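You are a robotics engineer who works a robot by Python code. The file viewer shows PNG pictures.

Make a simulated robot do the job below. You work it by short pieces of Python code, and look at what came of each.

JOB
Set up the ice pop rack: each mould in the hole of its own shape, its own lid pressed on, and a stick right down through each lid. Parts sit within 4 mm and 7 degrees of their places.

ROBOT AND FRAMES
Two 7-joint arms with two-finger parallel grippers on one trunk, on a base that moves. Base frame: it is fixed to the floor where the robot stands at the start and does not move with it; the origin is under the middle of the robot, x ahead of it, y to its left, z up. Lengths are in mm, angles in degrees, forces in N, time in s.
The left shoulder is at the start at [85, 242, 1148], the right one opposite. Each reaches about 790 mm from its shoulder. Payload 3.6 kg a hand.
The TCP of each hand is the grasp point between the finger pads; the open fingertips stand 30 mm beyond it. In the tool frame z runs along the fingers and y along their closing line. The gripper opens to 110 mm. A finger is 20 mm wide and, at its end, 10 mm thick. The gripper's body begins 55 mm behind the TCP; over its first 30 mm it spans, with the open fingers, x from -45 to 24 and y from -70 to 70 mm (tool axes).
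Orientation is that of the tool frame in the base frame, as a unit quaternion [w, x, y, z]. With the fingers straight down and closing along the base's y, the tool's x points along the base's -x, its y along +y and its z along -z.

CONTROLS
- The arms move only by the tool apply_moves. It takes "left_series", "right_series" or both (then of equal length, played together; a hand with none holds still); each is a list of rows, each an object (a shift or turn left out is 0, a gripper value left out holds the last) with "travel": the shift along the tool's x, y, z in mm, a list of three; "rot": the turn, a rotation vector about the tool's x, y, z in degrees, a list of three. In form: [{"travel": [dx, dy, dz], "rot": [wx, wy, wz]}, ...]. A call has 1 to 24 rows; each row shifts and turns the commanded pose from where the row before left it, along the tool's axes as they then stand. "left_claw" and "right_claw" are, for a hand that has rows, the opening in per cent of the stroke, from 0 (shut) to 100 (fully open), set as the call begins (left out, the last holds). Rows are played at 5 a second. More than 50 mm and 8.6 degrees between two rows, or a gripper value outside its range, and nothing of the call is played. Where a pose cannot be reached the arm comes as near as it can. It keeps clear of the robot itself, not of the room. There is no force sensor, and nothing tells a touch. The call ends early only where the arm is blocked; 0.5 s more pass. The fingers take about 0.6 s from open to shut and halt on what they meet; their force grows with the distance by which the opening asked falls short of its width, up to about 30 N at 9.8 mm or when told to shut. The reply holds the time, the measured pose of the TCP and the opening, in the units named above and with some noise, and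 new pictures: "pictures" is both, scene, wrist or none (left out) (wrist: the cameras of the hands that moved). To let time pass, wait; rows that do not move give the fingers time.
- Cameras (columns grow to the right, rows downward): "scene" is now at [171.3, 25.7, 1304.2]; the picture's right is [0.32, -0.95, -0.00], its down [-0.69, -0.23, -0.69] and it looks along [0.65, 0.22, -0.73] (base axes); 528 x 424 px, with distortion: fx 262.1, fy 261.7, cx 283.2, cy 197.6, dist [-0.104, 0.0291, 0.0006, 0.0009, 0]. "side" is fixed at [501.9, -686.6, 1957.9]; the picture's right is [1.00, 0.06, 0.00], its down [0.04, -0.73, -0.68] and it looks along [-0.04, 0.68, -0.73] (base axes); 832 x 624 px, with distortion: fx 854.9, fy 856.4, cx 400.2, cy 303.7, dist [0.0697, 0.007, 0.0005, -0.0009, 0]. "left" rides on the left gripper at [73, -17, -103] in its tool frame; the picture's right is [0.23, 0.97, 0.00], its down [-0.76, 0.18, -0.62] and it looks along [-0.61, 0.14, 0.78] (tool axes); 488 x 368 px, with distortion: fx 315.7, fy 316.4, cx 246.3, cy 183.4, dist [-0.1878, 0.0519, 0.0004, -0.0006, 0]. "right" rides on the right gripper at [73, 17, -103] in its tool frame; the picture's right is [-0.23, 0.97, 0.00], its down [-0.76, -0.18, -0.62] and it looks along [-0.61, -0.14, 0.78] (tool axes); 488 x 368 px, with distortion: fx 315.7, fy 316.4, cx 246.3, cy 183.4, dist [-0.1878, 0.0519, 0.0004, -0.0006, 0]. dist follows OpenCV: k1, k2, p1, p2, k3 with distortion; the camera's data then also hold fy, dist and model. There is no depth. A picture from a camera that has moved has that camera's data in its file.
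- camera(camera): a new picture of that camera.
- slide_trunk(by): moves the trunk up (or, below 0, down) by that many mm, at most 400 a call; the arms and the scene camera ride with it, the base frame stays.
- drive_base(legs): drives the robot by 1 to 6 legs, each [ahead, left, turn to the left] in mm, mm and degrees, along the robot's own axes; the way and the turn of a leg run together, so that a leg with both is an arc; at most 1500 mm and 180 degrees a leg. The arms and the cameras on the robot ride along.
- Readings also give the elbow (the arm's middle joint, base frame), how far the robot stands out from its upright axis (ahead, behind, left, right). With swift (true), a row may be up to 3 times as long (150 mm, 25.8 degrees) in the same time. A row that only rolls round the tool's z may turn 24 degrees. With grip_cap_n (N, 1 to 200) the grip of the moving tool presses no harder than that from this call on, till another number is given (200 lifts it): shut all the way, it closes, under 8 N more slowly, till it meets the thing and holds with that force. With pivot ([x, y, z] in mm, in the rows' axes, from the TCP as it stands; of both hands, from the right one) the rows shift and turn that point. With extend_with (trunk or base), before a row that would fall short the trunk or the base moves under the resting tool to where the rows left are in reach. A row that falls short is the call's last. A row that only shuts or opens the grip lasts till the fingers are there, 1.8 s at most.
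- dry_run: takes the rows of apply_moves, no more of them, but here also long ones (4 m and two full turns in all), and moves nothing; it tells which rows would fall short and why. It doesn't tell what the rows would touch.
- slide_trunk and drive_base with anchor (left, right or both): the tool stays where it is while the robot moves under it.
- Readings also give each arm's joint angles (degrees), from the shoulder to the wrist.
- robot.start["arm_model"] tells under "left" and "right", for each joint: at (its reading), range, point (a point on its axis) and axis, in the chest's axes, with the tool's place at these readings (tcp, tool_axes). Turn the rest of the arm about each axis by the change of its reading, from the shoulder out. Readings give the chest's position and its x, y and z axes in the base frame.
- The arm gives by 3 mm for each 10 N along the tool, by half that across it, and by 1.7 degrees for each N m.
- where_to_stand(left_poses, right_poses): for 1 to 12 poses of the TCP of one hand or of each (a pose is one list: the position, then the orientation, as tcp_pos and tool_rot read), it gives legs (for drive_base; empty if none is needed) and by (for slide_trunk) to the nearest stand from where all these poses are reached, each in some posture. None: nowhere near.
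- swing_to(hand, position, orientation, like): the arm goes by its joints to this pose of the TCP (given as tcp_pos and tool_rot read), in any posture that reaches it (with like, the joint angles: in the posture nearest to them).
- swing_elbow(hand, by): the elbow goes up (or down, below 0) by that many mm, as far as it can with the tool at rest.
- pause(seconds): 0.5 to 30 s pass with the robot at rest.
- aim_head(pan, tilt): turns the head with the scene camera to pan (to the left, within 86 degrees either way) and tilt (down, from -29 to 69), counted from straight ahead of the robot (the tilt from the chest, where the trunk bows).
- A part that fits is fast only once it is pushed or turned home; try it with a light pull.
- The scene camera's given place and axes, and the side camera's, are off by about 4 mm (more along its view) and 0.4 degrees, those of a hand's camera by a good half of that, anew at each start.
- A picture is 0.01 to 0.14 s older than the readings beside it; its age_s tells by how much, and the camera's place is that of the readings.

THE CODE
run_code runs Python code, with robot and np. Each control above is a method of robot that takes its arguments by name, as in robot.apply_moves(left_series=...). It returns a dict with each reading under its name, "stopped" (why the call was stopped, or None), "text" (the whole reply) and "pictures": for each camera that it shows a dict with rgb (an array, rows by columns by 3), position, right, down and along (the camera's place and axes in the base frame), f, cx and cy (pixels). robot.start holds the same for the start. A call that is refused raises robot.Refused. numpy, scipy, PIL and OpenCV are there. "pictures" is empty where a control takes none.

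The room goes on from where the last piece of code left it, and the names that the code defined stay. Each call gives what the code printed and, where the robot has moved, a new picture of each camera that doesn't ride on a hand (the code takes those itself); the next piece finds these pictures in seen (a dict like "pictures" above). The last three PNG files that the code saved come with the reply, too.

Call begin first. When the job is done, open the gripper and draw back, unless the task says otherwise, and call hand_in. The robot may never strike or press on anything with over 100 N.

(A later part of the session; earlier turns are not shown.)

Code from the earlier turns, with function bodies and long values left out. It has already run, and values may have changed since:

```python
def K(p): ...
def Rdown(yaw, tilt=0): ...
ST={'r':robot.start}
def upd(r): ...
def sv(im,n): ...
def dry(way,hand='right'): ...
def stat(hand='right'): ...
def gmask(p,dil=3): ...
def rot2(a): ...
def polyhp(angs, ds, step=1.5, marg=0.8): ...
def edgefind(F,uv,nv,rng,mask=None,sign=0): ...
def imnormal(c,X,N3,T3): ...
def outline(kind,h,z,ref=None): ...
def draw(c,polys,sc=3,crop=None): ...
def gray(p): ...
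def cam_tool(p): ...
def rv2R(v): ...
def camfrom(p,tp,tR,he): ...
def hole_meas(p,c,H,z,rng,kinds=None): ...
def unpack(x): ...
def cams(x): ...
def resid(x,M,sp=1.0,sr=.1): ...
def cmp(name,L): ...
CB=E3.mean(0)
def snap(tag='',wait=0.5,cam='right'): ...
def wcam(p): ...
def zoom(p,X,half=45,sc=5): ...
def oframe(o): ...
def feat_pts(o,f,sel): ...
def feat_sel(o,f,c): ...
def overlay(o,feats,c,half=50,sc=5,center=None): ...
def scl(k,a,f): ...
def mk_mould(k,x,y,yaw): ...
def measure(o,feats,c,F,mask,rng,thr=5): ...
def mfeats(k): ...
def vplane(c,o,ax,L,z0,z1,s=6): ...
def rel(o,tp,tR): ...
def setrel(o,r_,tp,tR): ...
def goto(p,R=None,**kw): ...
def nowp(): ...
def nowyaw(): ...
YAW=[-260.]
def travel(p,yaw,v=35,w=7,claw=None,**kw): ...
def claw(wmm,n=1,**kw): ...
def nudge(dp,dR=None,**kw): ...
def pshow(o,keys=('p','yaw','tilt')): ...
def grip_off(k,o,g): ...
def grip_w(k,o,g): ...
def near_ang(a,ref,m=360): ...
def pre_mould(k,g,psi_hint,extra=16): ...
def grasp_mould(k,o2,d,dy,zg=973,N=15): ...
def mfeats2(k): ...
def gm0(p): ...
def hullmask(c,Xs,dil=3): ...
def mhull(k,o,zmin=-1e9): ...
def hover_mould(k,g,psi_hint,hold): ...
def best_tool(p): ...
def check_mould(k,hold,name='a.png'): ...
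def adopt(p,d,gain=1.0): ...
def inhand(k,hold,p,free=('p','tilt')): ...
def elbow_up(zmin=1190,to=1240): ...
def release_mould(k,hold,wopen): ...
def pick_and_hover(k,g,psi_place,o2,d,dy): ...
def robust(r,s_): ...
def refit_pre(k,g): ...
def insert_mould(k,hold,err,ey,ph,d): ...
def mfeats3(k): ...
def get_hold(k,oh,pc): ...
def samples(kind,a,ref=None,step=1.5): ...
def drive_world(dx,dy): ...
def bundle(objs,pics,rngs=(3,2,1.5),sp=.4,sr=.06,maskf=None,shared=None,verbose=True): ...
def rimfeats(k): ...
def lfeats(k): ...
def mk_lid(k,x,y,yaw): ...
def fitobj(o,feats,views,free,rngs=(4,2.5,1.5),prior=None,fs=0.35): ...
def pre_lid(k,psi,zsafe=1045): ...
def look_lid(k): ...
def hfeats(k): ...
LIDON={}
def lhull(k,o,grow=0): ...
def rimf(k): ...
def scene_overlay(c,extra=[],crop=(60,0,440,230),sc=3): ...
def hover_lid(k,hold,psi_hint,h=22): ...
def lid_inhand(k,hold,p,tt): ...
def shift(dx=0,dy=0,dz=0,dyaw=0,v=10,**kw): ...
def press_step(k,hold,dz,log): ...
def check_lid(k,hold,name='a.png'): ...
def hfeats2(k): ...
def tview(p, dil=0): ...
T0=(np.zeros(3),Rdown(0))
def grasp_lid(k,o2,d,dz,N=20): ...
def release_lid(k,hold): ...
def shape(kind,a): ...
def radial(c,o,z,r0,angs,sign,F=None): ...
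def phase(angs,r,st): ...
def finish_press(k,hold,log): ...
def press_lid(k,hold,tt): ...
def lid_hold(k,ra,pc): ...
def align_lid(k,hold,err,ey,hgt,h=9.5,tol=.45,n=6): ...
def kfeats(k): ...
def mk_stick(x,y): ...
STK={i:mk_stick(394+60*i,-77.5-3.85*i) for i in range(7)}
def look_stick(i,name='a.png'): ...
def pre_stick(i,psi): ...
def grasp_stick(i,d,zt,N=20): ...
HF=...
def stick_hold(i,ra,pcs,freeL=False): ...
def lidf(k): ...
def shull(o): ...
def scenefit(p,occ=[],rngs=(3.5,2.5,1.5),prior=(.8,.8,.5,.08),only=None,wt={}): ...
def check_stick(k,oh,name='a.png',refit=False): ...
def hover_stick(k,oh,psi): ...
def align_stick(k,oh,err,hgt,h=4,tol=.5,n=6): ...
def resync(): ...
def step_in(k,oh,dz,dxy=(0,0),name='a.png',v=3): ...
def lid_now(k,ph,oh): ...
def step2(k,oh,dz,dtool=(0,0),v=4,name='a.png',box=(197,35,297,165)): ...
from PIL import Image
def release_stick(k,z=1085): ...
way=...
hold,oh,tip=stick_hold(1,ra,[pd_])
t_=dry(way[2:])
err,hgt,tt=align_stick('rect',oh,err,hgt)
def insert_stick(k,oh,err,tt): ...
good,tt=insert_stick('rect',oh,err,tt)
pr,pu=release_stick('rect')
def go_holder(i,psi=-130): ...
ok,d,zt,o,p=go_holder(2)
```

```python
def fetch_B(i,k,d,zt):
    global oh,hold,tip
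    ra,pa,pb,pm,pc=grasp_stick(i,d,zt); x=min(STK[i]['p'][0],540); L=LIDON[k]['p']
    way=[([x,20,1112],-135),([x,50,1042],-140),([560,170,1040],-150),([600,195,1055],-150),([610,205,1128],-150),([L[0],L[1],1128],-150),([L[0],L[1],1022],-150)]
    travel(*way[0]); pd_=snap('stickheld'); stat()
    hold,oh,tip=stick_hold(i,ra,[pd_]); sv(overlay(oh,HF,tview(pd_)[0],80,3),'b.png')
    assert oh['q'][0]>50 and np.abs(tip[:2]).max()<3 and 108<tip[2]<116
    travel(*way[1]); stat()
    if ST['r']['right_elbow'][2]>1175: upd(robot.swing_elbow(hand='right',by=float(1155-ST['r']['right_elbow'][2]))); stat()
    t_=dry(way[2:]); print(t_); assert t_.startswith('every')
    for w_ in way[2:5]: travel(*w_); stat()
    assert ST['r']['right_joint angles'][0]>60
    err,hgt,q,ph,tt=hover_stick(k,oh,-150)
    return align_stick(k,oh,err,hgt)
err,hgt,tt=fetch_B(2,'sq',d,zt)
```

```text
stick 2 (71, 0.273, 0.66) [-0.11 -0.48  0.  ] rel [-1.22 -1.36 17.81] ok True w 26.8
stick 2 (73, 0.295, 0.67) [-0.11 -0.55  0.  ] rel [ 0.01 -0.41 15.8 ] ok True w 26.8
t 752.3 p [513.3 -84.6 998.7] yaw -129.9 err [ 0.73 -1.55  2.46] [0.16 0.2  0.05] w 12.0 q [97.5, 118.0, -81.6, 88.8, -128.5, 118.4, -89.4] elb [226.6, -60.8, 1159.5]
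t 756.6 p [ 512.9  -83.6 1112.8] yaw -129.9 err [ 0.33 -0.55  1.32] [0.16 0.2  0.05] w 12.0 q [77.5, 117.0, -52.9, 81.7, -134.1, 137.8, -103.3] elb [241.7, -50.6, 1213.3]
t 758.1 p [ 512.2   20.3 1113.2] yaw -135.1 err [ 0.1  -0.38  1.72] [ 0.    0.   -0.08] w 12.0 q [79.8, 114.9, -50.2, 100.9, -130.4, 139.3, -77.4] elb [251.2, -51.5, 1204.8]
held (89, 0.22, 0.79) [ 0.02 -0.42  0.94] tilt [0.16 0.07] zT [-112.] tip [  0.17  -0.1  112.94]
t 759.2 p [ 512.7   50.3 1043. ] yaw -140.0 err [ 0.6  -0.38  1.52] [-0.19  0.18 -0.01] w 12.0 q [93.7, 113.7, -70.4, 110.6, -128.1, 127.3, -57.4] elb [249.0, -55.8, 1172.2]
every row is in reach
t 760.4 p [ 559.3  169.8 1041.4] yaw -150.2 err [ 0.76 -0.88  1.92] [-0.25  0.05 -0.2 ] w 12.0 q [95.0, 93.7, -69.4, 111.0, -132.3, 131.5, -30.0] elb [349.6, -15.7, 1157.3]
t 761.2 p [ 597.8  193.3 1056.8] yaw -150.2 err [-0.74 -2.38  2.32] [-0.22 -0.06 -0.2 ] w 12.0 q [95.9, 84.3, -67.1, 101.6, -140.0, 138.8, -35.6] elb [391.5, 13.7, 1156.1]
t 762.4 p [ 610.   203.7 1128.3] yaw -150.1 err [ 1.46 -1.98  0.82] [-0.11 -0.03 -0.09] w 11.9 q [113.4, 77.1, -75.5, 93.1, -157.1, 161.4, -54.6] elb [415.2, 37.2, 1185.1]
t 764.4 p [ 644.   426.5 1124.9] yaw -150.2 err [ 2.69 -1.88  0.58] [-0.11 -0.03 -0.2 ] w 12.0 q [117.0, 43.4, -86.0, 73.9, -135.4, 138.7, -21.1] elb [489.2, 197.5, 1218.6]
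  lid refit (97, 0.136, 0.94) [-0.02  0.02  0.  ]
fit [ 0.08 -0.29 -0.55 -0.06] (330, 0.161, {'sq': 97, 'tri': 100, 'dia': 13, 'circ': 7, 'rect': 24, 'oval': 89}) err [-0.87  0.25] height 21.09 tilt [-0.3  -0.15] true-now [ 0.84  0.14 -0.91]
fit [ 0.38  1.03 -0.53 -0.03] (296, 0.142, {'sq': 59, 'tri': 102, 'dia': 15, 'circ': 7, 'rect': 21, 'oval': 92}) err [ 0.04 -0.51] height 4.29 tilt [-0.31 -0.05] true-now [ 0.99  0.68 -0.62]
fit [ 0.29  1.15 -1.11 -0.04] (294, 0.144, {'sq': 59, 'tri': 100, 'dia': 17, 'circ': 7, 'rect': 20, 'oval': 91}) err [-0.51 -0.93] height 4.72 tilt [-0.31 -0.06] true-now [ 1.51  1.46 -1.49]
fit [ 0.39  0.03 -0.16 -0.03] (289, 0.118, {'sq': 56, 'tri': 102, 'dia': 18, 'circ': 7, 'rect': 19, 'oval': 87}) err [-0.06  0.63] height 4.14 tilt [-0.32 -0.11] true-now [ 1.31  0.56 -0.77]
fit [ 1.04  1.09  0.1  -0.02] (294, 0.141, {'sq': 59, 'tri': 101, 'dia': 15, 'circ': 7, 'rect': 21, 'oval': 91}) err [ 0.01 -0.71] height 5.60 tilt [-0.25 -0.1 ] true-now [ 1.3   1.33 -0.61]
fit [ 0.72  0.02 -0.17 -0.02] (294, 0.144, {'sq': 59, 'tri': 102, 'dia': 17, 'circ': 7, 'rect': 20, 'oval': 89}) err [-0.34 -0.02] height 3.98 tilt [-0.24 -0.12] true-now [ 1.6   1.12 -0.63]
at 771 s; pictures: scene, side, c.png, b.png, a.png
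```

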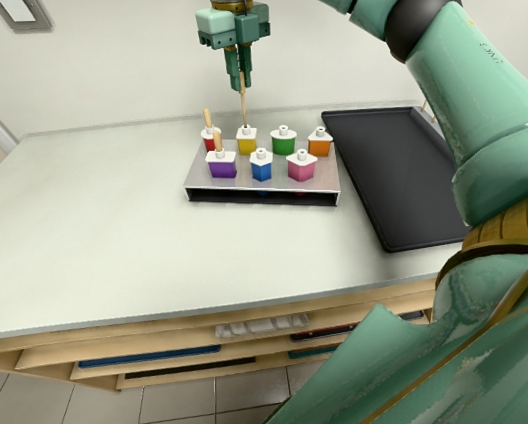

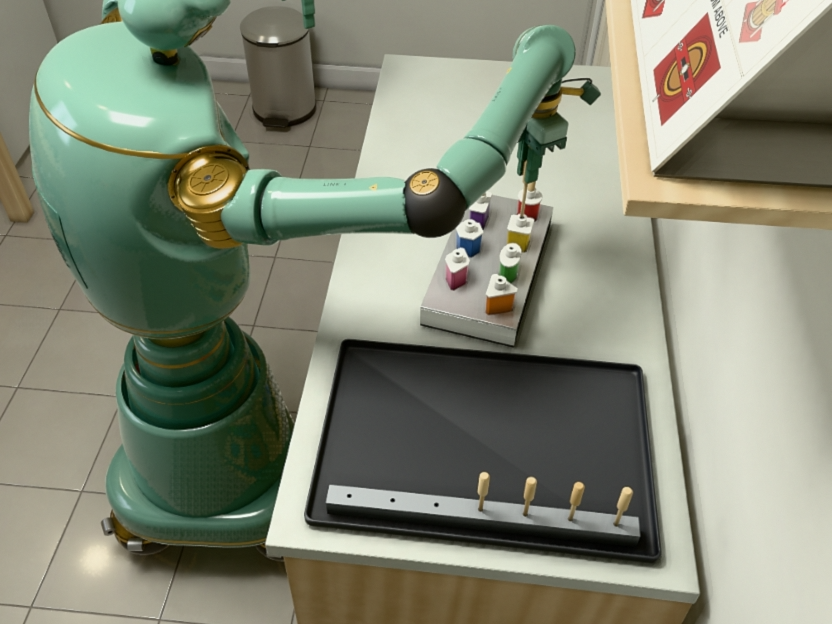

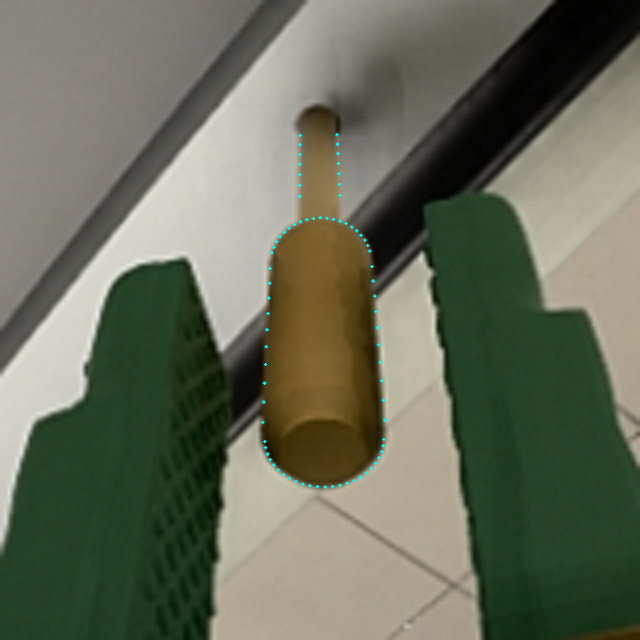

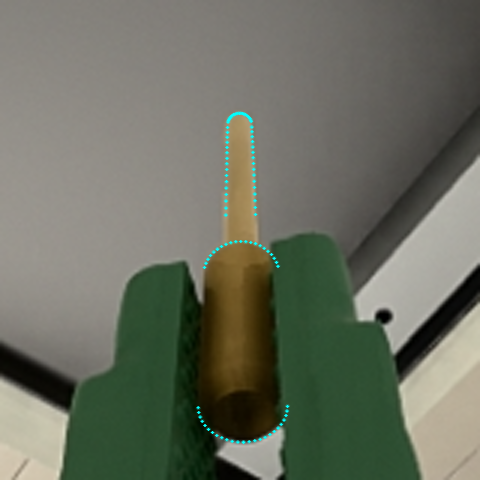

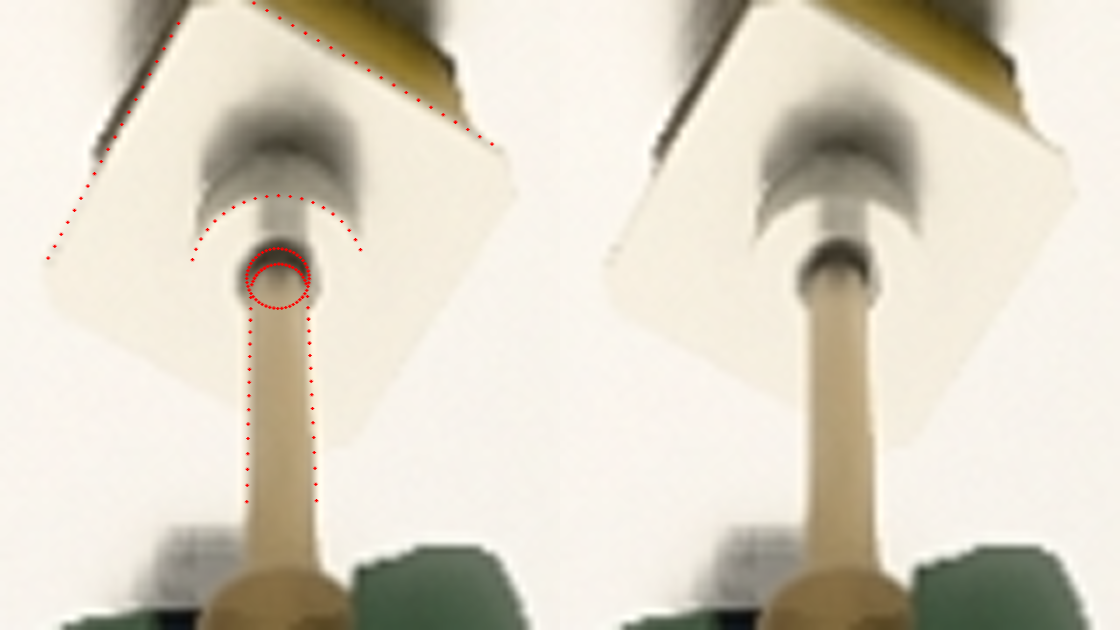

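```python
good,tt=insert_stick('sq',oh,err,tt); print(good)
```

```text
lid (59, 0.246, 0.9) [-0.24 -0.46  0.  ] in tool [-0.44  0.28  0.  ] tcp-hole(tool) [-0.67  0.65  0.  ] z 1098.71 dz -0.11 (229, 0.153)
t 772.2 p [ 641.6  425.7 1099.5] yaw -150.1 err [ 1.69 -1.86  0.57] [-0.25  0.05 -0.09] w 11.9 q [113.2, 45.1, -84.2, 77.1, -135.1, 135.6, -17.6] elb [492.9, 193.2, 1204.3]
 lid (58, 0.267, 0.86) [ 0.03 -0.01  0.  ] in tool [0.02 0.02 0.  ] tcp-hole(tool) [0.17 0.22 0.  ] z 1092.04 dz -0.78 (232, 0.131)
t 773.7 p [ 642.   426.4 1092.2] yaw -150.1 err [ 1.83 -1.47 -0.73] [-0.25  0.05 -0.09] w 11.9 q [112.2, 45.3, -83.8, 77.6, -135.1, 134.8, -16.8] elb [494.1, 192.5, 1200.1]
 lid (59, 0.278, 0.78) [-0.41 -0.11  0.  ] in tool [-0.41 -0.11  0.  ] tcp-hole(tool) [-0.34  0.02  0.  ] z 1077.10 dz 0.28 (224, 0.142)
t 775.4 p [ 641.7  426.1 1076.8] yaw -150.1 err [ 1.57 -1.61 -0.13] [-0.25  0.05 -0.09] w 11.9 q [109.9, 46.0, -82.9, 79.2, -134.9, 132.8, -15.0] elb [491.5, 191.8, 1192.2]
 lid (53, 0.223, 0.7) [ 0.09 -1.21  0.  ] in tool [-0.52  1.09  0.  ] tcp-hole(tool) [-0.64  0.94  0.  ] z 1056.46 dz -0.36 (165, 0.196)
t 777.2 p [ 641.5  425.8 1056.5] yaw -150.1 err [ 1.08 -1.8  -0.43] [-0.25  0.05 -0.09] w 11.9 q [106.9, 46.8, -81.9, 80.6, -134.8, 130.2, -12.9] elb [491.4, 183.3, 1178.2]
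 lid (34, 0.18, 0.56) [-0.27  0.23  0.  ] in tool [-0.12 -0.34 -0.  ] tcp-hole(tool) [ 0.43  0.07 -0.  ] z 1037.82 dz -0.32 (159, 0.177)
t 778.8 p [ 642.7  426.6 1038.2] yaw -150.1 err [ 2.12 -1.45 -0.05] [-0.25  0.05 -0.09] w 11.9 q [104.2, 47.1, -81.1, 81.6, -134.8, 127.7, -11.0] elb [492.3, 185.7, 1167.2]
 lid (32, 0.065, 0.72) [-0.58  0.51  0.  ] in tool [-0.25 -0.73 -0.  ] tcp-hole(tool) [ 0.45 -0.44 -0.  ] z 1030.71 dz -0.43 (144, 0.248)
t 780.6 p [ 641.8  426.8 1032.6] yaw -150.1 err [ 1.22 -1.25  1.35] [-0.25  0.05 -0.09] w 11.9 q [103.2, 47.2, -80.8, 81.9, -134.7, 126.8, -10.3] elb [493.2, 184.0, 1165.7]
 lid (30, 0.067, 0.8) [-0.75  0.34  0.  ] in tool [-0.48 -0.67 -0.  ] tcp-hole(tool) [-0.08 -0.34 -0.  ] z 1029.75 dz 2.61 (148, 0.148)
t 781.7 p [ 642.3  427.3 1030.7] yaw -150.1 err [ 1.72 -0.75  3.45] [-0.19 -0.17 -0.09] w 11.9 q [102.9, 47.3, -80.7, 82.1, -134.8, 126.5, -10.1] elb [496.0, 184.2, 1165.2]
 lid (30, 0.069, 0.8) [-0.48  0.4   0.  ] in tool [-0.21 -0.59 -0.  ] tcp-hole(tool) [ 0.22 -0.3  -0.  ] z 1029.72 dz 4.57 (149, 0.154)
t 782.5 p [ 642.6  427.4 1030.6] yaw -150.2 err [ 2.02 -0.65  5.35] [-0.19 -0.17 -0.2 ] w 11.9 q [103.0, 47.2, -80.8, 81.9, -134.8, 126.5, -10.2] elb [493.9, 184.7, 1165.4]
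stop z 1029.72 expected 1030.14 force 15
True
at 783 s; pictures: scene, side, a.png
```

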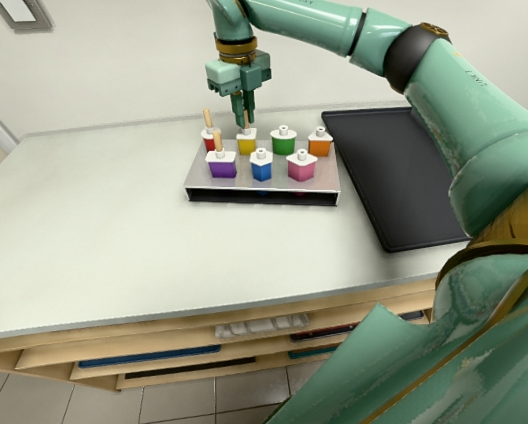

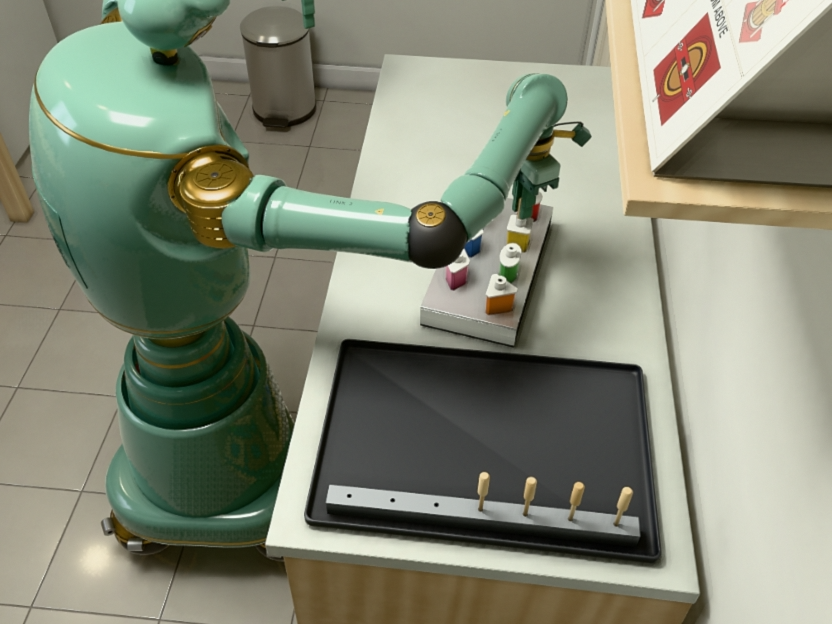

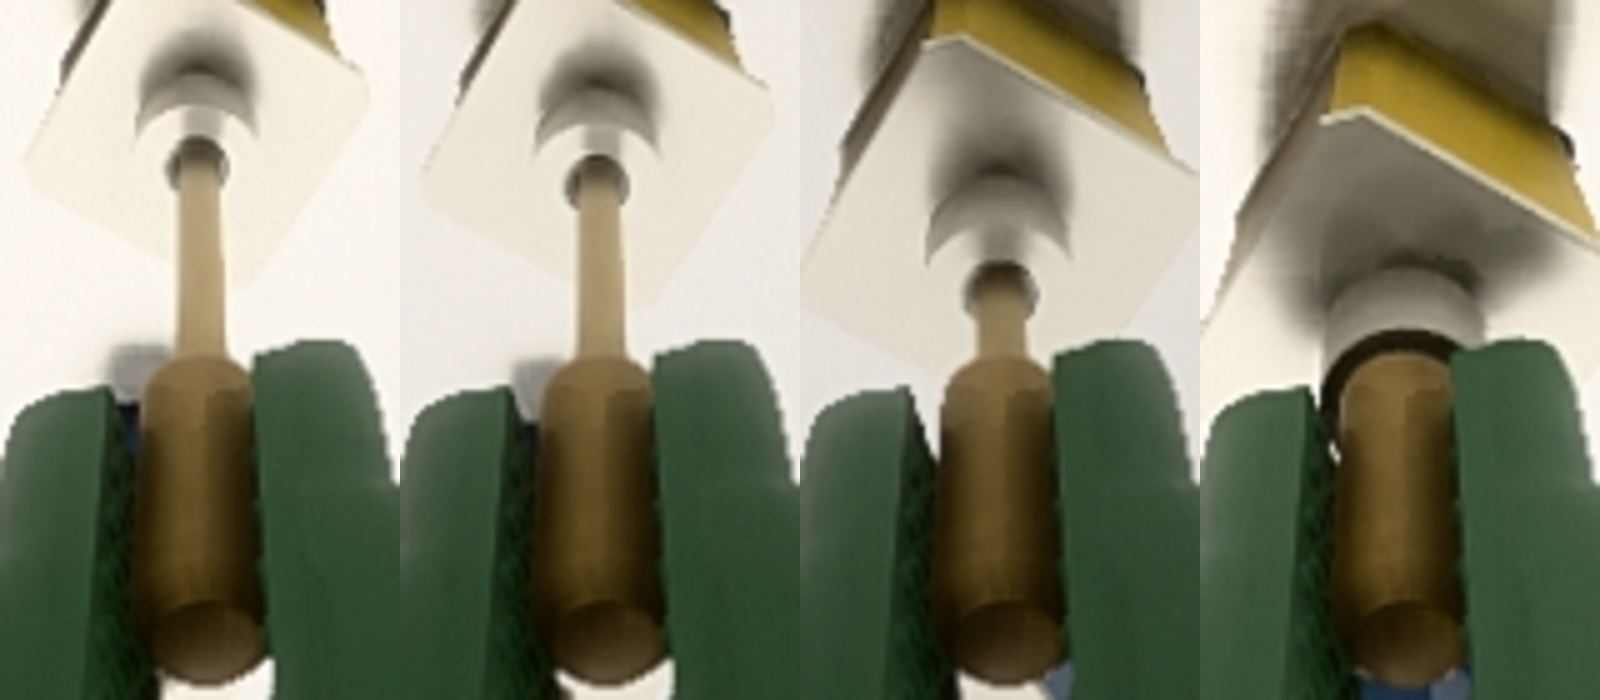

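```python
def relpic(pr,pu,name='b.png'):
    sv(np.hstack([np.array(Image.fromarray(pr['rgb']).crop((187,45,307,185)).resize((360,420),Image.BICUBIC)),np.array(Image.fromarray(pu['rgb']).crop((187,25,307,165)).resize((360,420),Image.BICUBIC))]),name)
pr,pu=release_stick('sq'); relpic(pr,pu)
ok,d,zt,o,p=go_holder(3)
print(dry([([*STK[3]['p'][:2],1112],-130)]))
```

```text
t 787.3 p [ 641.7  428.1 1085.7] yaw -150.1 err [1.12 0.05 0.59] [-0.11 -0.03 -0.09] w 27.0 q [111.6, 45.4, -84.1, 78.2, -134.2, 133.1, -15.4] elb [494.1, 192.0, 1197.7]
every row is in reach
t 789.3 p [ 602.6  208.7 1080. ] yaw -150.1 err [ 0.67 -0.87 -0.11] [-0.11 -0.03 -0.09] w 27.0 q [119.6, 81.2, -89.3, 99.3, -137.6, 139.8, -34.9] elb [402.4, 24.0, 1173.1]
t 790.2 p [ 557.   168.4 1046.5] yaw -145.1 err [ 0.07 -1.17  1.39] [-0.07  0.22 -0.09] w 27.0 q [116.8, 93.7, -89.1, 110.9, -135.4, 135.6, -37.7] elb [350.7, -15.5, 1152.0]
t 791.5 p [ 507.4   57.  1046.8] yaw -134.8 err [ 0.47 -2.57  1.69] [ 0.15 -0.06  0.18] w 27.0 q [102.6, 113.0, -74.2, 112.5, -134.5, 135.5, -65.7] elb [252.0, -53.0, 1150.3]
t 794.5 p [ 571.3  -86.5 1037.7] yaw -129.9 err [ 1.25 -0.31  1.59] [-0.1   0.21  0.05] w 27.0 q [82.5, 106.9, -64.8, 72.9, -130.4, 123.6, -95.9] elb [289.1, -45.0, 1181.0]
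stick 3 (76, 0.167, 1.0) [ 0.98 -0.51  0.  ] rel [ 0.9   1.3  55.11] ok True w 27.0
every row is in reach
at 795 s; pictures: scene, side, b.png, a.png
```

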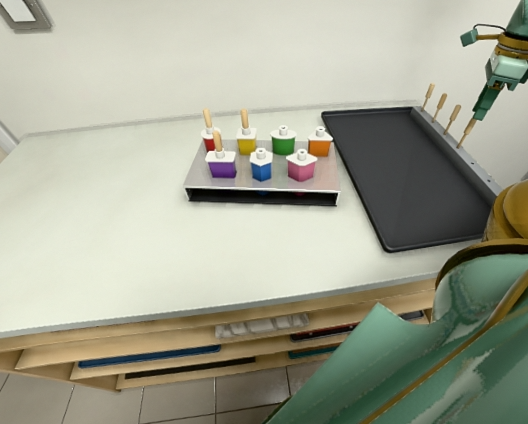

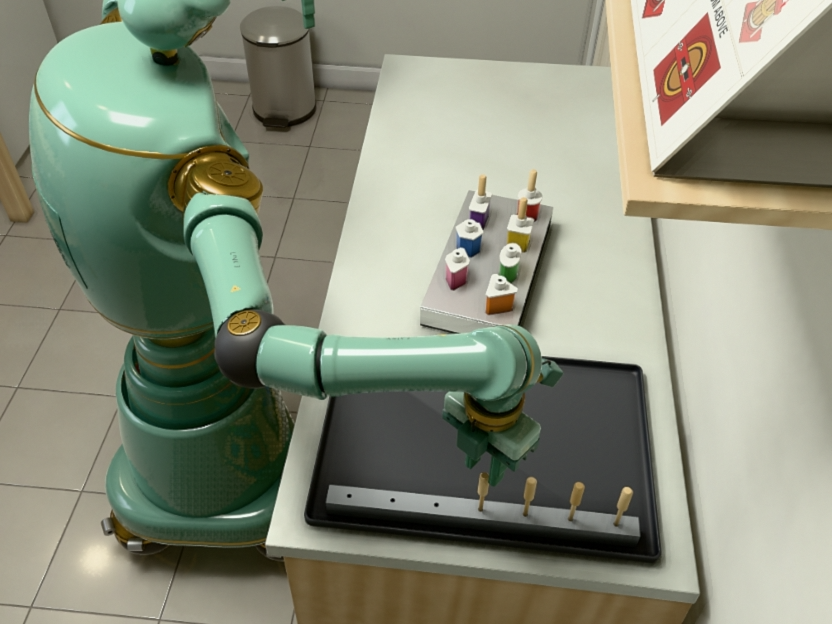

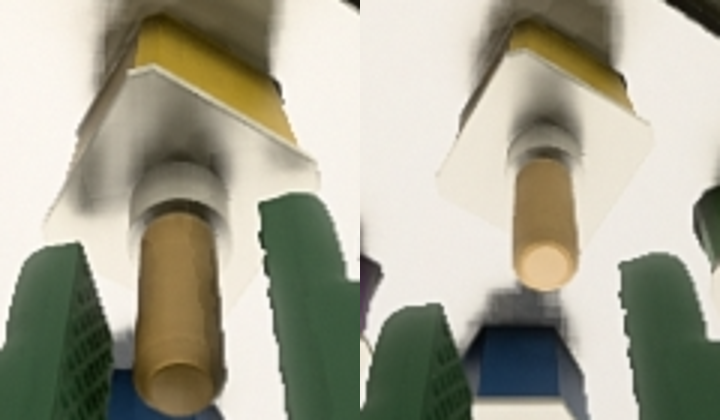

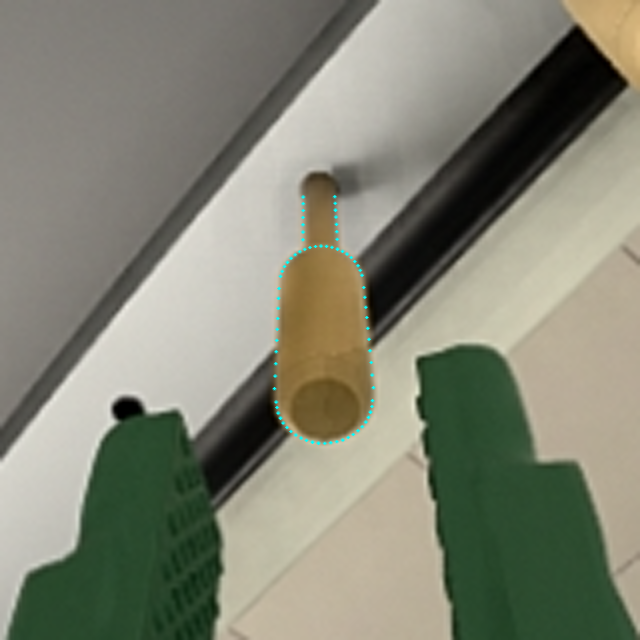

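```python
err,hgt,tt=fetch_B(3,'hex',d,zt)
```

```text
stick 3 (72, 0.211, 0.76) [-0.04 -1.63  0.  ] rel [ 0.   -0.34 17.41] ok True w 27.0
stick 3 (70, 0.207, 0.76) [ 0.07 -1.52  0.  ] rel [-0.1  -0.76 14.67] ok True w 27.0
t 799.7 p [572.6 -88.  996.6] yaw -130.0 err [ 0.55 -1.32  1.35] [-0.05  0.1  -0.05] w 12.0 q [90.4, 106.9, -77.8, 74.3, -125.9, 114.4, -90.3] elb [286.3, -45.1, 1166.1]
t 803.9 p [ 572.1  -88.2 1113.1] yaw -130.0 err [ 0.05 -1.52  0.99] [-0.05  0.1  -0.05] w 12.0 q [62.0, 106.5, -37.9, 66.2, -139.0, 137.8, -107.6] elb [302.9, -32.8, 1215.8]
t 805.6 p [ 538.4   18.  1112.4] yaw -135.0 err [ 1.47 -1.57  0.29] [-0.3   0.12  0.03] w 12.0 q [73.6, 111.4, -46.7, 95.7, -130.2, 136.8, -77.3] elb [271.8, -45.2, 1212.2]
held (85, 0.214, 0.93) [-0.76 -0.46 -0.45] tilt [0.12 0.03] zT [-112.] tip [ -0.71  -0.23 111.55]
t 806.6 p [ 537.4   47.7 1042.4] yaw -140.0 err [ 0.47 -1.87  0.29] [ 0.14  0.29 -0.01] w 12.0 q [86.5, 110.2, -66.2, 104.8, -125.3, 123.4, -56.8] elb [272.1, -51.6, 1180.1]
t 807.5 p [ 537.1   47.3 1042.7] yaw -140.0 err [ 0.17 -2.27  0.59] [ 0.14  0.29 -0.01] w 12.0 q [100.9, 108.5, -76.0, 104.8, -134.4, 131.7, -61.5] elb [275.7, -48.8, 1158.6]
every row is in reach
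t 808.7 p [ 557.2  168.3 1040.3] yaw -150.1 err [ 0.27 -1.27  0.19] [-0.09  0.33 -0.09] w 12.0 q [106.7, 93.7, -82.2, 111.2, -132.8, 131.1, -29.7] elb [347.8, -18.1, 1159.4]
t 809.7 p [ 598.2  194.5 1055.9] yaw -150.2 err [ 1.27 -0.07  0.79] [-0.28  0.16 -0.2 ] w 12.0 q [107.8, 84.7, -80.1, 101.5, -137.2, 136.5, -33.9] elb [388.6, 8.3, 1161.4]
t 810.9 p [ 608.2  203.  1128.1] yaw -150.1 err [ 1.27 -1.57 -0.01] [ 0.02  0.36 -0.09] w 12.0 q [121.0, 77.5, -84.1, 93.1, -151.3, 157.1, -50.6] elb [412.2, 35.2, 1190.4]
t 812.8 p [ 554.9  407.6 1125.4] yaw -150.2 err [ 1.62 -1.22  1.84] [ 0.02  0.36 -0.2 ] w 12.0 q [113.8, 53.1, -78.7, 99.8, -133.3, 142.9, -6.4] elb [477.3, 149.4, 1206.8]
  lid refit (108, 0.084, 0.96) [-0.02  0.01  0.  ]
fit [-0.28  0.48 -0.39 -0.09] (346, 0.118, {'tri': 99, 'dia': 89, 'rect': 16, 'oval': 34, 'hex': 108}) err [1.2  0.93] height 22.78 tilt [-0.11  0.21] true-now [-0.64 -0.88  0.78]
fit [ 1.22 -0.46 -0.12  0.02] (325, 0.116, {'tri': 98, 'dia': 90, 'rect': 22, 'oval': 55, 'hex': 60}) err [ 0.1  -0.33] height 3.32 tilt [-0.16  0.26] true-now [-0.65 -0.45  0.1 ]
at 815 s; pictures: scene, side, c.png, b.png, a.png
```

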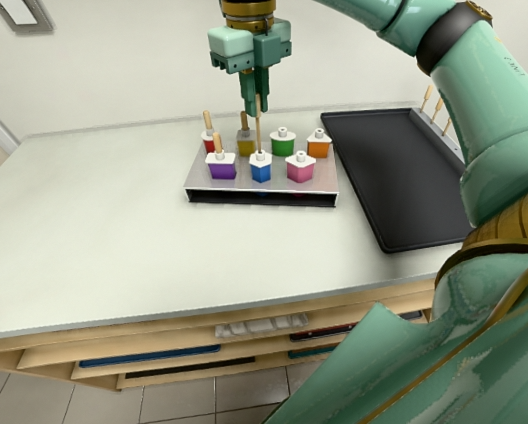

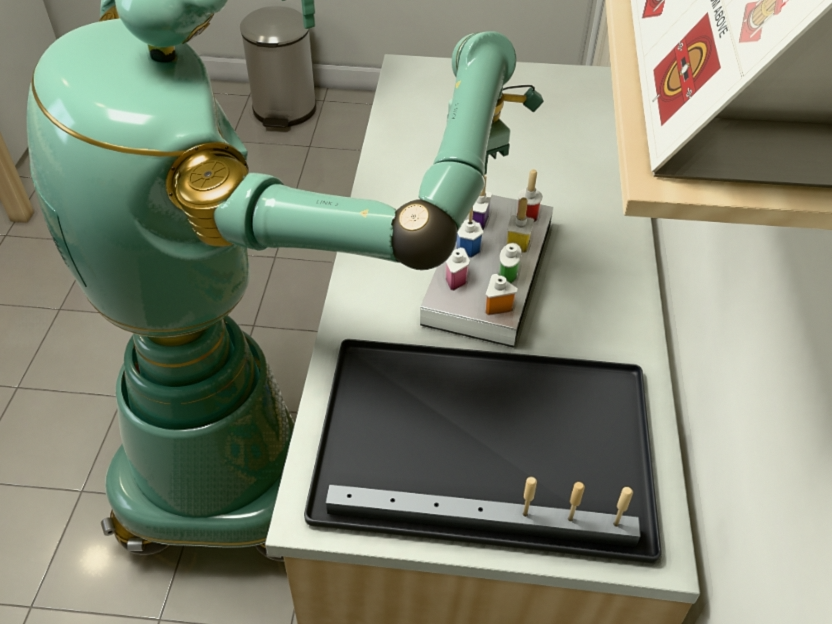

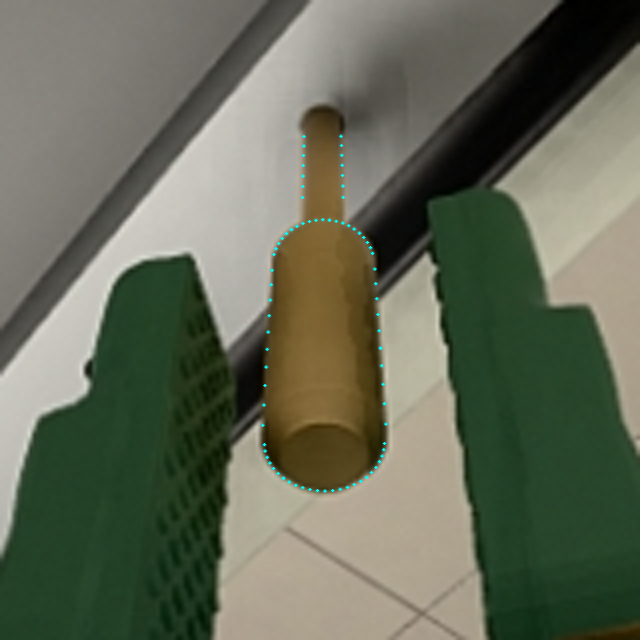

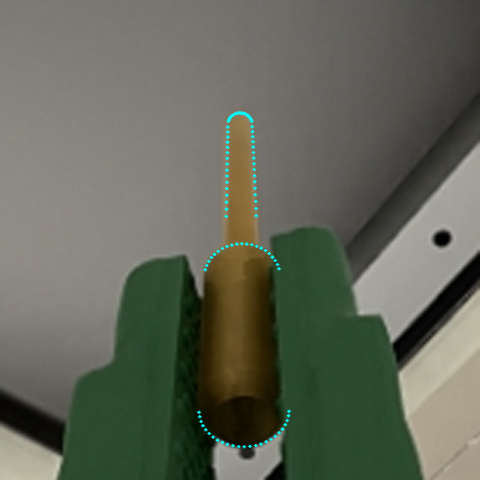

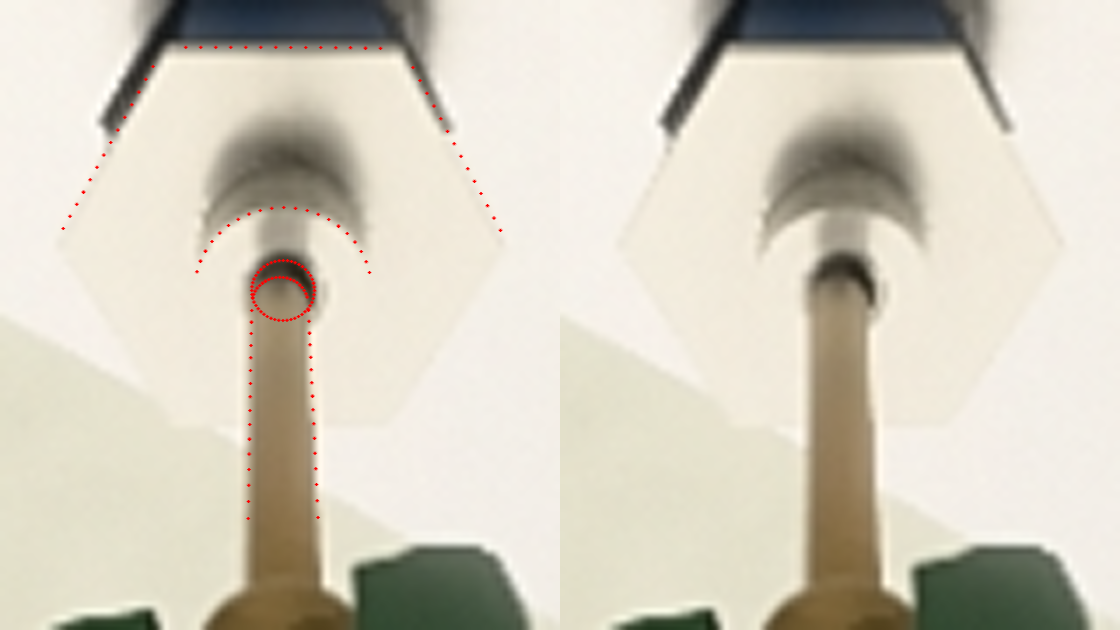

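```python
good,tt=insert_stick('hex',oh,err,tt); print(good)
if good:
    pr,pu=release_stick('hex'); relpic(pr,pu)
    for i in (4,5,6):
        print(i,dry([([605,210,1080],-150),([560,170,1045],-145),([560,60,1045],-135),([560,60,1075],-135),([*STK[i]['p'][:2],1075],-130),([*STK[i]['p'][:2],996],-130),([*STK[i]['p'][:2],1112],-130)]))
```

```text
lid (59, 0.197, 0.92) [-0.01  0.25  0.  ] in tool [ 0.12 -0.23 -0.  ] tcp-hole(tool) [ 1.75  0.15 -0.01] z 1096.30 dz -0.47 (277, 0.157)
t 816.3 p [ 556.2  410.2 1097. ] yaw -150.1 err [1.67 0.61 0.22] [-0.09  0.33 -0.09] w 12.0 q [108.9, 54.0, -77.3, 101.9, -133.4, 139.0, -3.2] elb [480.6, 147.5, 1190.6]
 lid (61, 0.18, 0.92) [ 0.17 -0.08  0.  ] in tool [ 0.11  0.15 -0.  ] tcp-hole(tool) [ 1.11  1.06 -0.01] z 1090.56 dz -0.21 (277, 0.123)
t 817.6 p [ 556.3  408.4 1091.4] yaw -150.1 err [ 2.19 -0.72  0.62] [ 0.02  0.36 -0.09] w 12.0 q [108.0, 54.4, -77.0, 102.5, -133.3, 138.2, -2.6] elb [480.3, 143.5, 1188.1]
 lid (60, 0.239, 0.85) [-0.05 -0.03  0.  ] in tool [-0.06  0.01  0.  ] tcp-hole(tool) [ 1.51  0.49 -0.01] z 1074.67 dz -0.10 (267, 0.166)
t 819.3 p [ 555.   407.5 1075.1] yaw -150.1 err [ 1.25 -1.83  0.32] [ 0.02  0.36 -0.09] w 12.0 q [105.3, 54.9, -76.3, 103.7, -133.4, 135.9, -0.8] elb [479.6, 145.2, 1176.3]
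 lid (55, 0.389, 0.67) [-0.08  0.33  0.  ] in tool [ 0.09 -0.33 -0.  ] tcp-hole(tool) [ 0.34 -0.09 -0.  ] z 1054.87 dz 0.11 (278, 0.177)
t 821.1 p [ 554.9  407.  1055.7] yaw -150.1 err [ 1.55 -2.12  0.92] [ 0.02  0.36 -0.09] w 12.0 q [102.0, 55.5, -75.6, 105.2, -133.5, 133.1, 1.4] elb [478.1, 137.4, 1169.6]
 lid (44, 0.189, 0.73) [0.51 0.32 0.  ] in tool [ 0.6  -0.02 -0.  ] tcp-hole(tool) [ 0.48  0.94 -0.  ] z 1036.63 dz -0.12 (227, 0.257)
t 822.7 p [ 554.7  406.9 1036.7] yaw -150.1 err [ 0.96 -2.06 -0.07] [ 0.02  0.36 -0.09] w 12.0 q [99.1, 56.1, -75.2, 106.1, -133.7, 130.5, 3.0] elb [477.5, 137.1, 1156.3]
 lid (46, 0.46, 0.63) [0.79 0.52 0.  ] in tool [ 0.95 -0.05 -0.  ] tcp-hole(tool) [ 1.1   0.91 -0.01] z 1030.21 dz 0.46 (222, 0.229)
t 824.3 p [ 556.2  409.2 1031.1] yaw -150.1 err [2.46 0.24 1.33] [ 0.02  0.36 -0.09] w 12.0 q [98.1, 56.2, -75.1, 106.2, -133.8, 129.5, 3.5] elb [480.9, 136.2, 1153.9]
 lid (47, 0.352, 0.57) [0.73 0.95 0.  ] in tool [ 1.11 -0.46 -0.  ] tcp-hole(tool) [ 1.12  0.44 -0.  ] z 1027.39 dz 1.64 (222, 0.237)
t 825.6 p [ 554.6  408.7 1027.9] yaw -150.2 err [ 0.86 -0.26  2.13] [ 0.08  0.14 -0.2 ] w 12.0 q [97.6, 56.2, -75.0, 106.4, -133.8, 128.9, 3.9] elb [479.6, 136.7, 1152.8]
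 lid (46, 0.329, 0.61) [0.73 0.91 0.  ] in tool [ 1.09 -0.42 -0.  ] tcp-hole(tool) [ 1.07  0.54 -0.  ] z 1027.38 dz 3.63 (214, 0.233)
t 826.5 p [ 554.6  408.5 1027.9] yaw -150.2 err [ 0.86 -0.46  4.13] [ 0.08  0.14 -0.2 ] w 12.0 q [97.5, 56.3, -74.9, 106.4, -133.8, 128.9, 3.9] elb [479.6, 136.7, 1152.8]
stop z 1027.38 expected 1028.75 force 12
True
t 831.2 p [ 555.7  408.2 1085. ] yaw -150.2 err [ 1.96 -0.76 -0.02] [ 0.08  0.14 -0.2 ] w 27.0 q [107.2, 54.8, -77.1, 103.3, -132.8, 136.8, -1.3] elb [479.8, 146.8, 1187.0]
4 every row is in reach
5 right hand would fall short: row 5, 6, 7 (row 5: joint 5 at its end (1 is at the shoulder); short by 20.0 mm and 0.0 degrees; no clear posture reaches the last pose from here; it does with the base 0.0 mm ahead and -100.0 to the left; it does with the tool turned by [3.0, -30.0, 0.0] degrees about the base axes; with extend_with the robot looks for a place from which the rows are in reach)
6 right hand would fall short: row 5, 6, 7 (row 5: joint 5 at its end (1 is at the shoulder); short by 72.0 mm and 1.0 degrees; no clear posture reaches the last pose from here; it does with the base 0.0 mm ahead and -200.0 to the left; with extend_with the robot looks for a place from which the rows are in reach)
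at 831 s; pictures: scene, side, a.png, b.png
```

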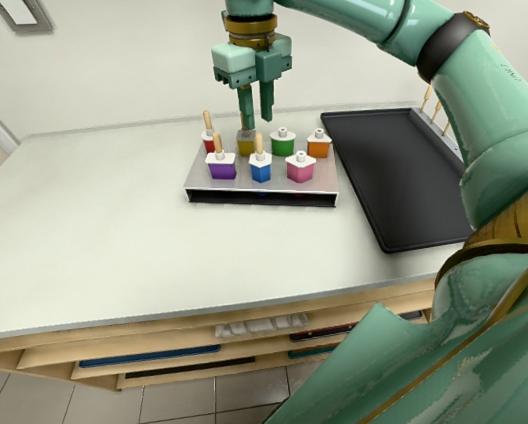

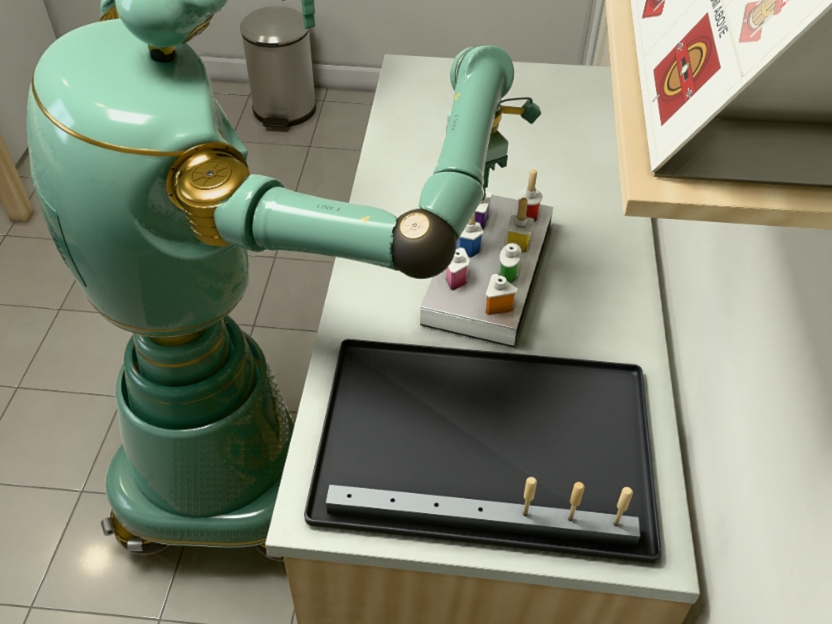

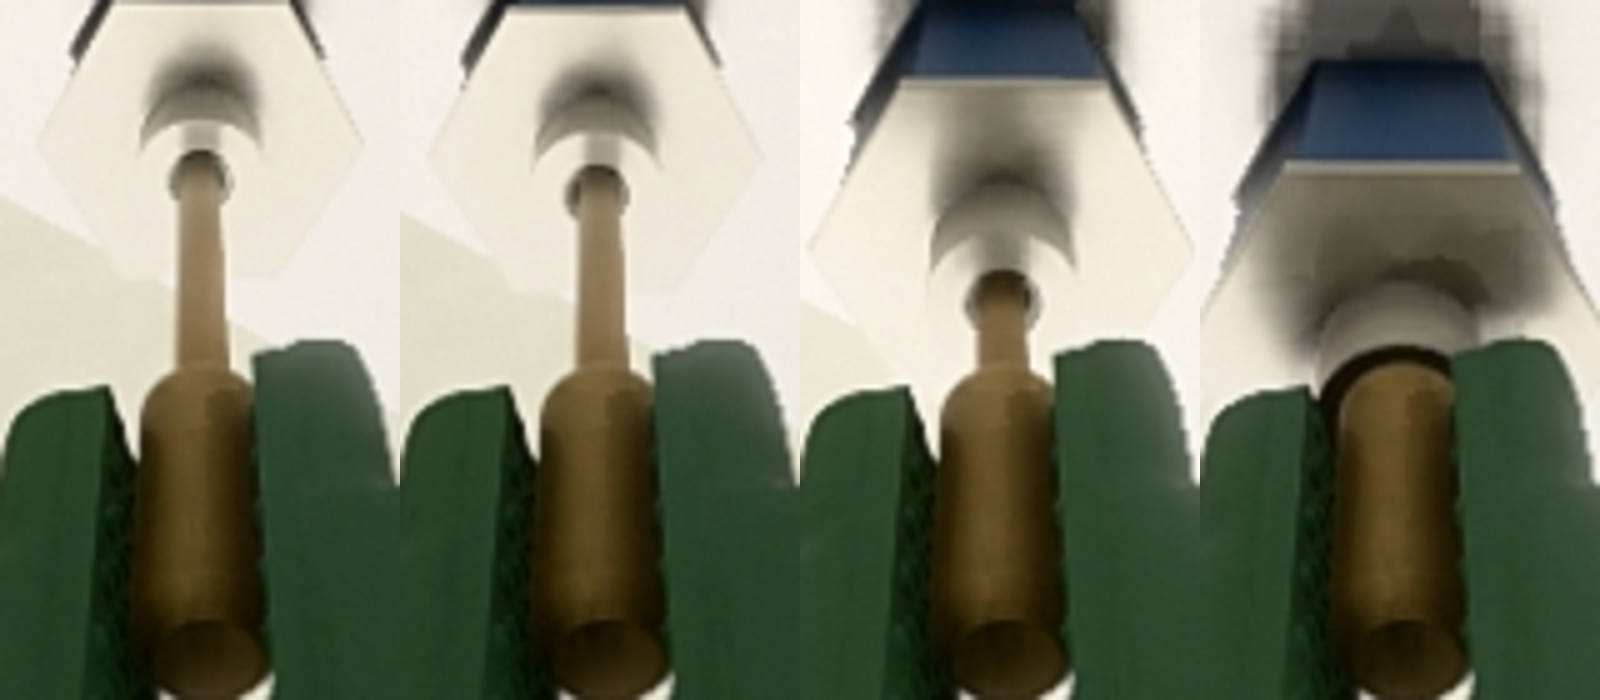

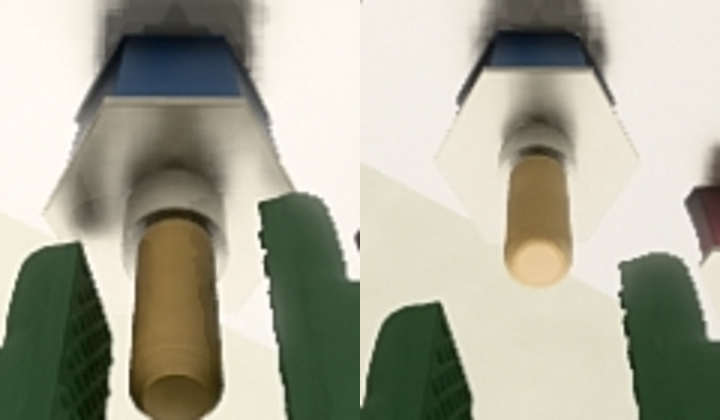

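```python
ok,d,zt,o,p=go_holder(4)
print(dry([([*STK[4]['p'][:2],996],-130),([*STK[4]['p'][:2],1112],-130),([540,20,1112],-135),([540,50,1042],-140)]))
```

```text
right hand would fall short: row 5 (row 5: joint 5 at its end (1 is at the shoulder); short by 12.0 mm and 0.0 degrees; another posture of the arm reaches the last pose; with extend_with the robot looks for a place from which the rows are in reach)
Traceback (most recent call last):
  File "code117", line 1, in <module>
    ok,d,zt,o,p=go_holder(4)
                ~~~~~~~~~^^^
  File "code111", line 5, in go_holder
    t_=dry(way); print(t_); assert t_.startswith('every')
                                   ~~~~~~~~~~~~~^^^^^^^^^
AssertionError
at 831 s; pictures: scene, side
```

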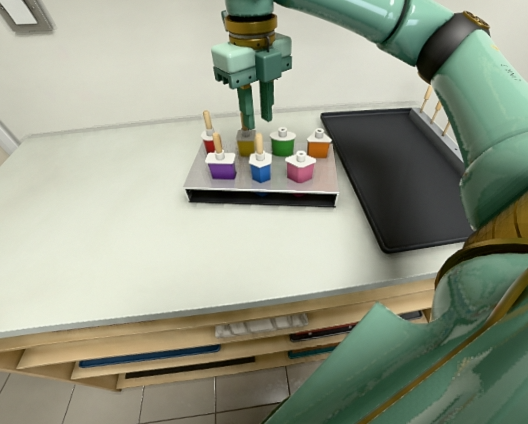

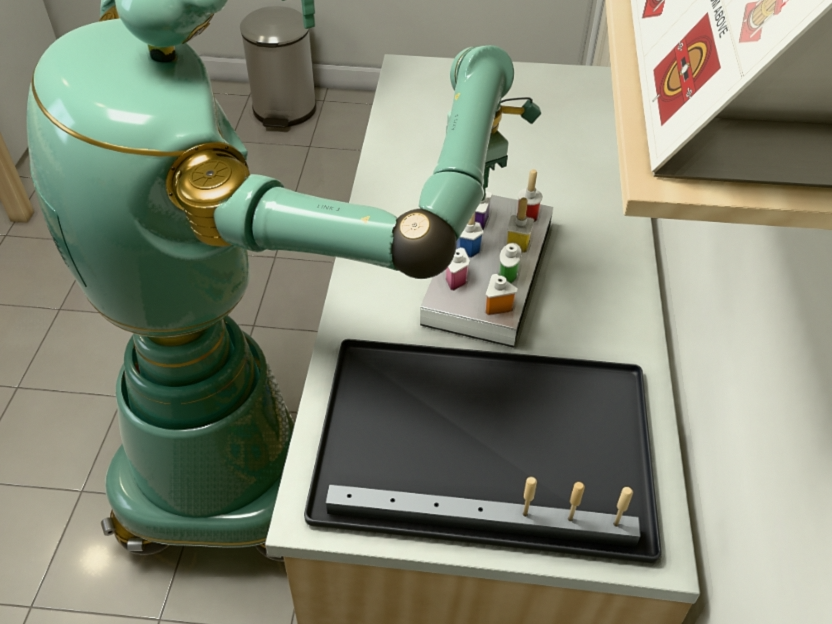

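```python
shift(0,0,35,v=20); stat()
drive_world(20,-185); stat()
for i,psi in ((4,-130),(5,-110),(6,-90)):
    print(i,dry([([590,200,1080],-150),([580,100,1060],-140),([*STK[i]['p'][:2],1075],psi),([*STK[i]['p'][:2],996],psi),([*STK[i]['p'][:2],1112],psi)]))
```

```text
t 831.9 p [ 554.7  406.6 1120.1] yaw -150.1 err [ 0.96 -2.36  0.08] [ 0.08  0.14 -0.09] w 27.0 q [113.6, 53.5, -79.2, 100.2, -132.5, 141.4, -5.3] elb [478.1, 145.6, 1210.2]
time 834.5
right_tcp_pos [577.1, 220.7, 1120.6]
right_tool_rot [-0.001, 0.966, 0.257, -0.001]
right_grip_width 27.0
right_joint angles [113.6, 53.5, -79.2, 100.3, -132.5, 141.4, -5.3]
right_elbow [497.9, -38.1, 1205.4]
left_tcp_pos [233.5, 681.3, 1141.9]
left_elbow [-35.2, 772.1, 1278.2]
chest position [72.2, 263.4, 1156.5]
chest axes [[0.8544, 0.4891, -0.1757], [-0.4968, 0.8679, 0.0001], [0.1525, 0.0872, 0.9844]]
robot x, y, heading [17.0, 232.3, 29.9]
stands out [581.0, 295.0, 566.0, 546.0]
trunk travel left (down, up) [-270.0, 493.0]
t 834.5 p [ 577.1  220.7 1120.6] yaw -150.2 err [0. 0. 0.] [0. 0. 0.] w 27.0 q [113.6, 53.5, -79.2, 100.3, -132.5, 141.4, -5.3] elb [497.9, -38.1, 1205.4]
4 every row is in reach
5 every row is in reach
6 every row is in reach
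at 835 s; pictures: scene, side
```

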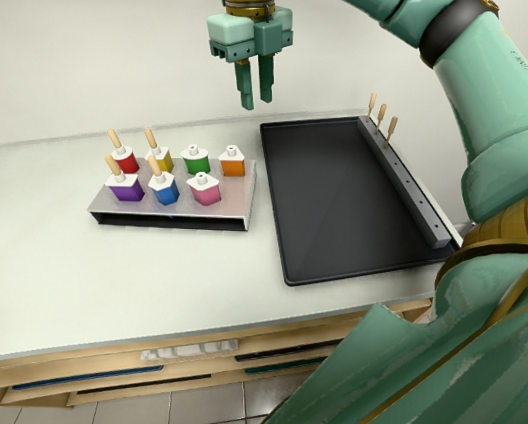

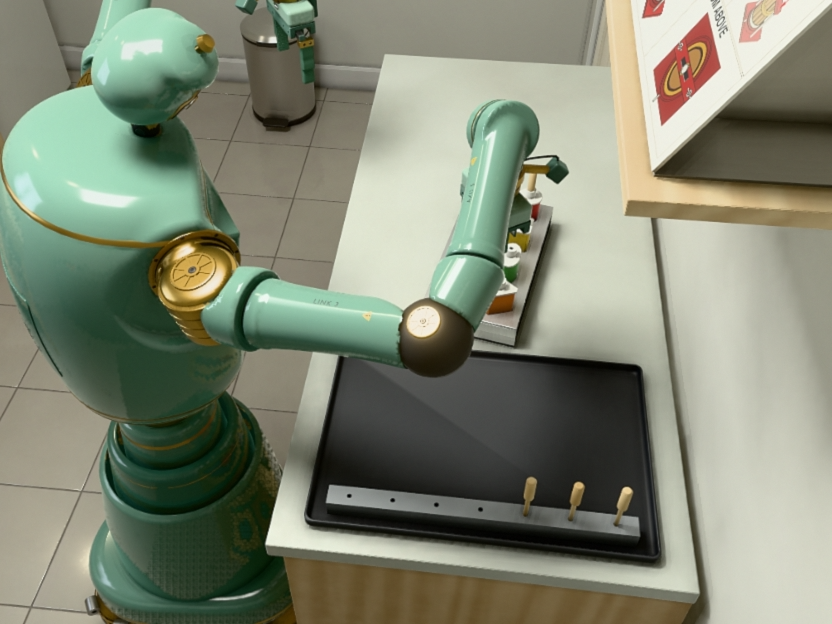

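```python
travel([590,200,1080],-150); travel([600,60,1060],-140); stat()
ok,d,zt,o,p=pre_stick(4,-130)
L=LIDON['oval']['p']
print(dry([([*STK[4]['p'][:2],996],-130),([*STK[4]['p'][:2],1112],-130),([640,20,1112],-135),([620,200,1128],-150),([L[0],L[1],1128],-150),([L[0],L[1],1022],-150)]))
```

```text
t 837.6 p [ 598.8   57.4 1059.1] yaw -140.1 err [-0.38 -1.39 -1.03] [ 0.07  0.15 -0.12] w 27.0 q [111.4, 80.9, -83.2, 107.7, -133.0, 134.9, -32.3] elb [427.3, -161.5, 1165.5]
t 840.5 p [ 631.9  -92.1 1034.6] yaw -129.8 err [ 0.2  -1.51 -1.53] [-0.15  0.06  0.16] w 27.0 q [112.4, 93.4, -86.9, 93.0, -139.0, 132.9, -69.7] elb [377.8, -201.1, 1150.0]
stick 4 (76, 0.155, 0.99) [ 0.29 -0.73  0.  ] rel [ 0.36  0.4  54.1 ] ok True w 27.0
every row is in reach
at 841 s; pictures: scene, side, a.png
```

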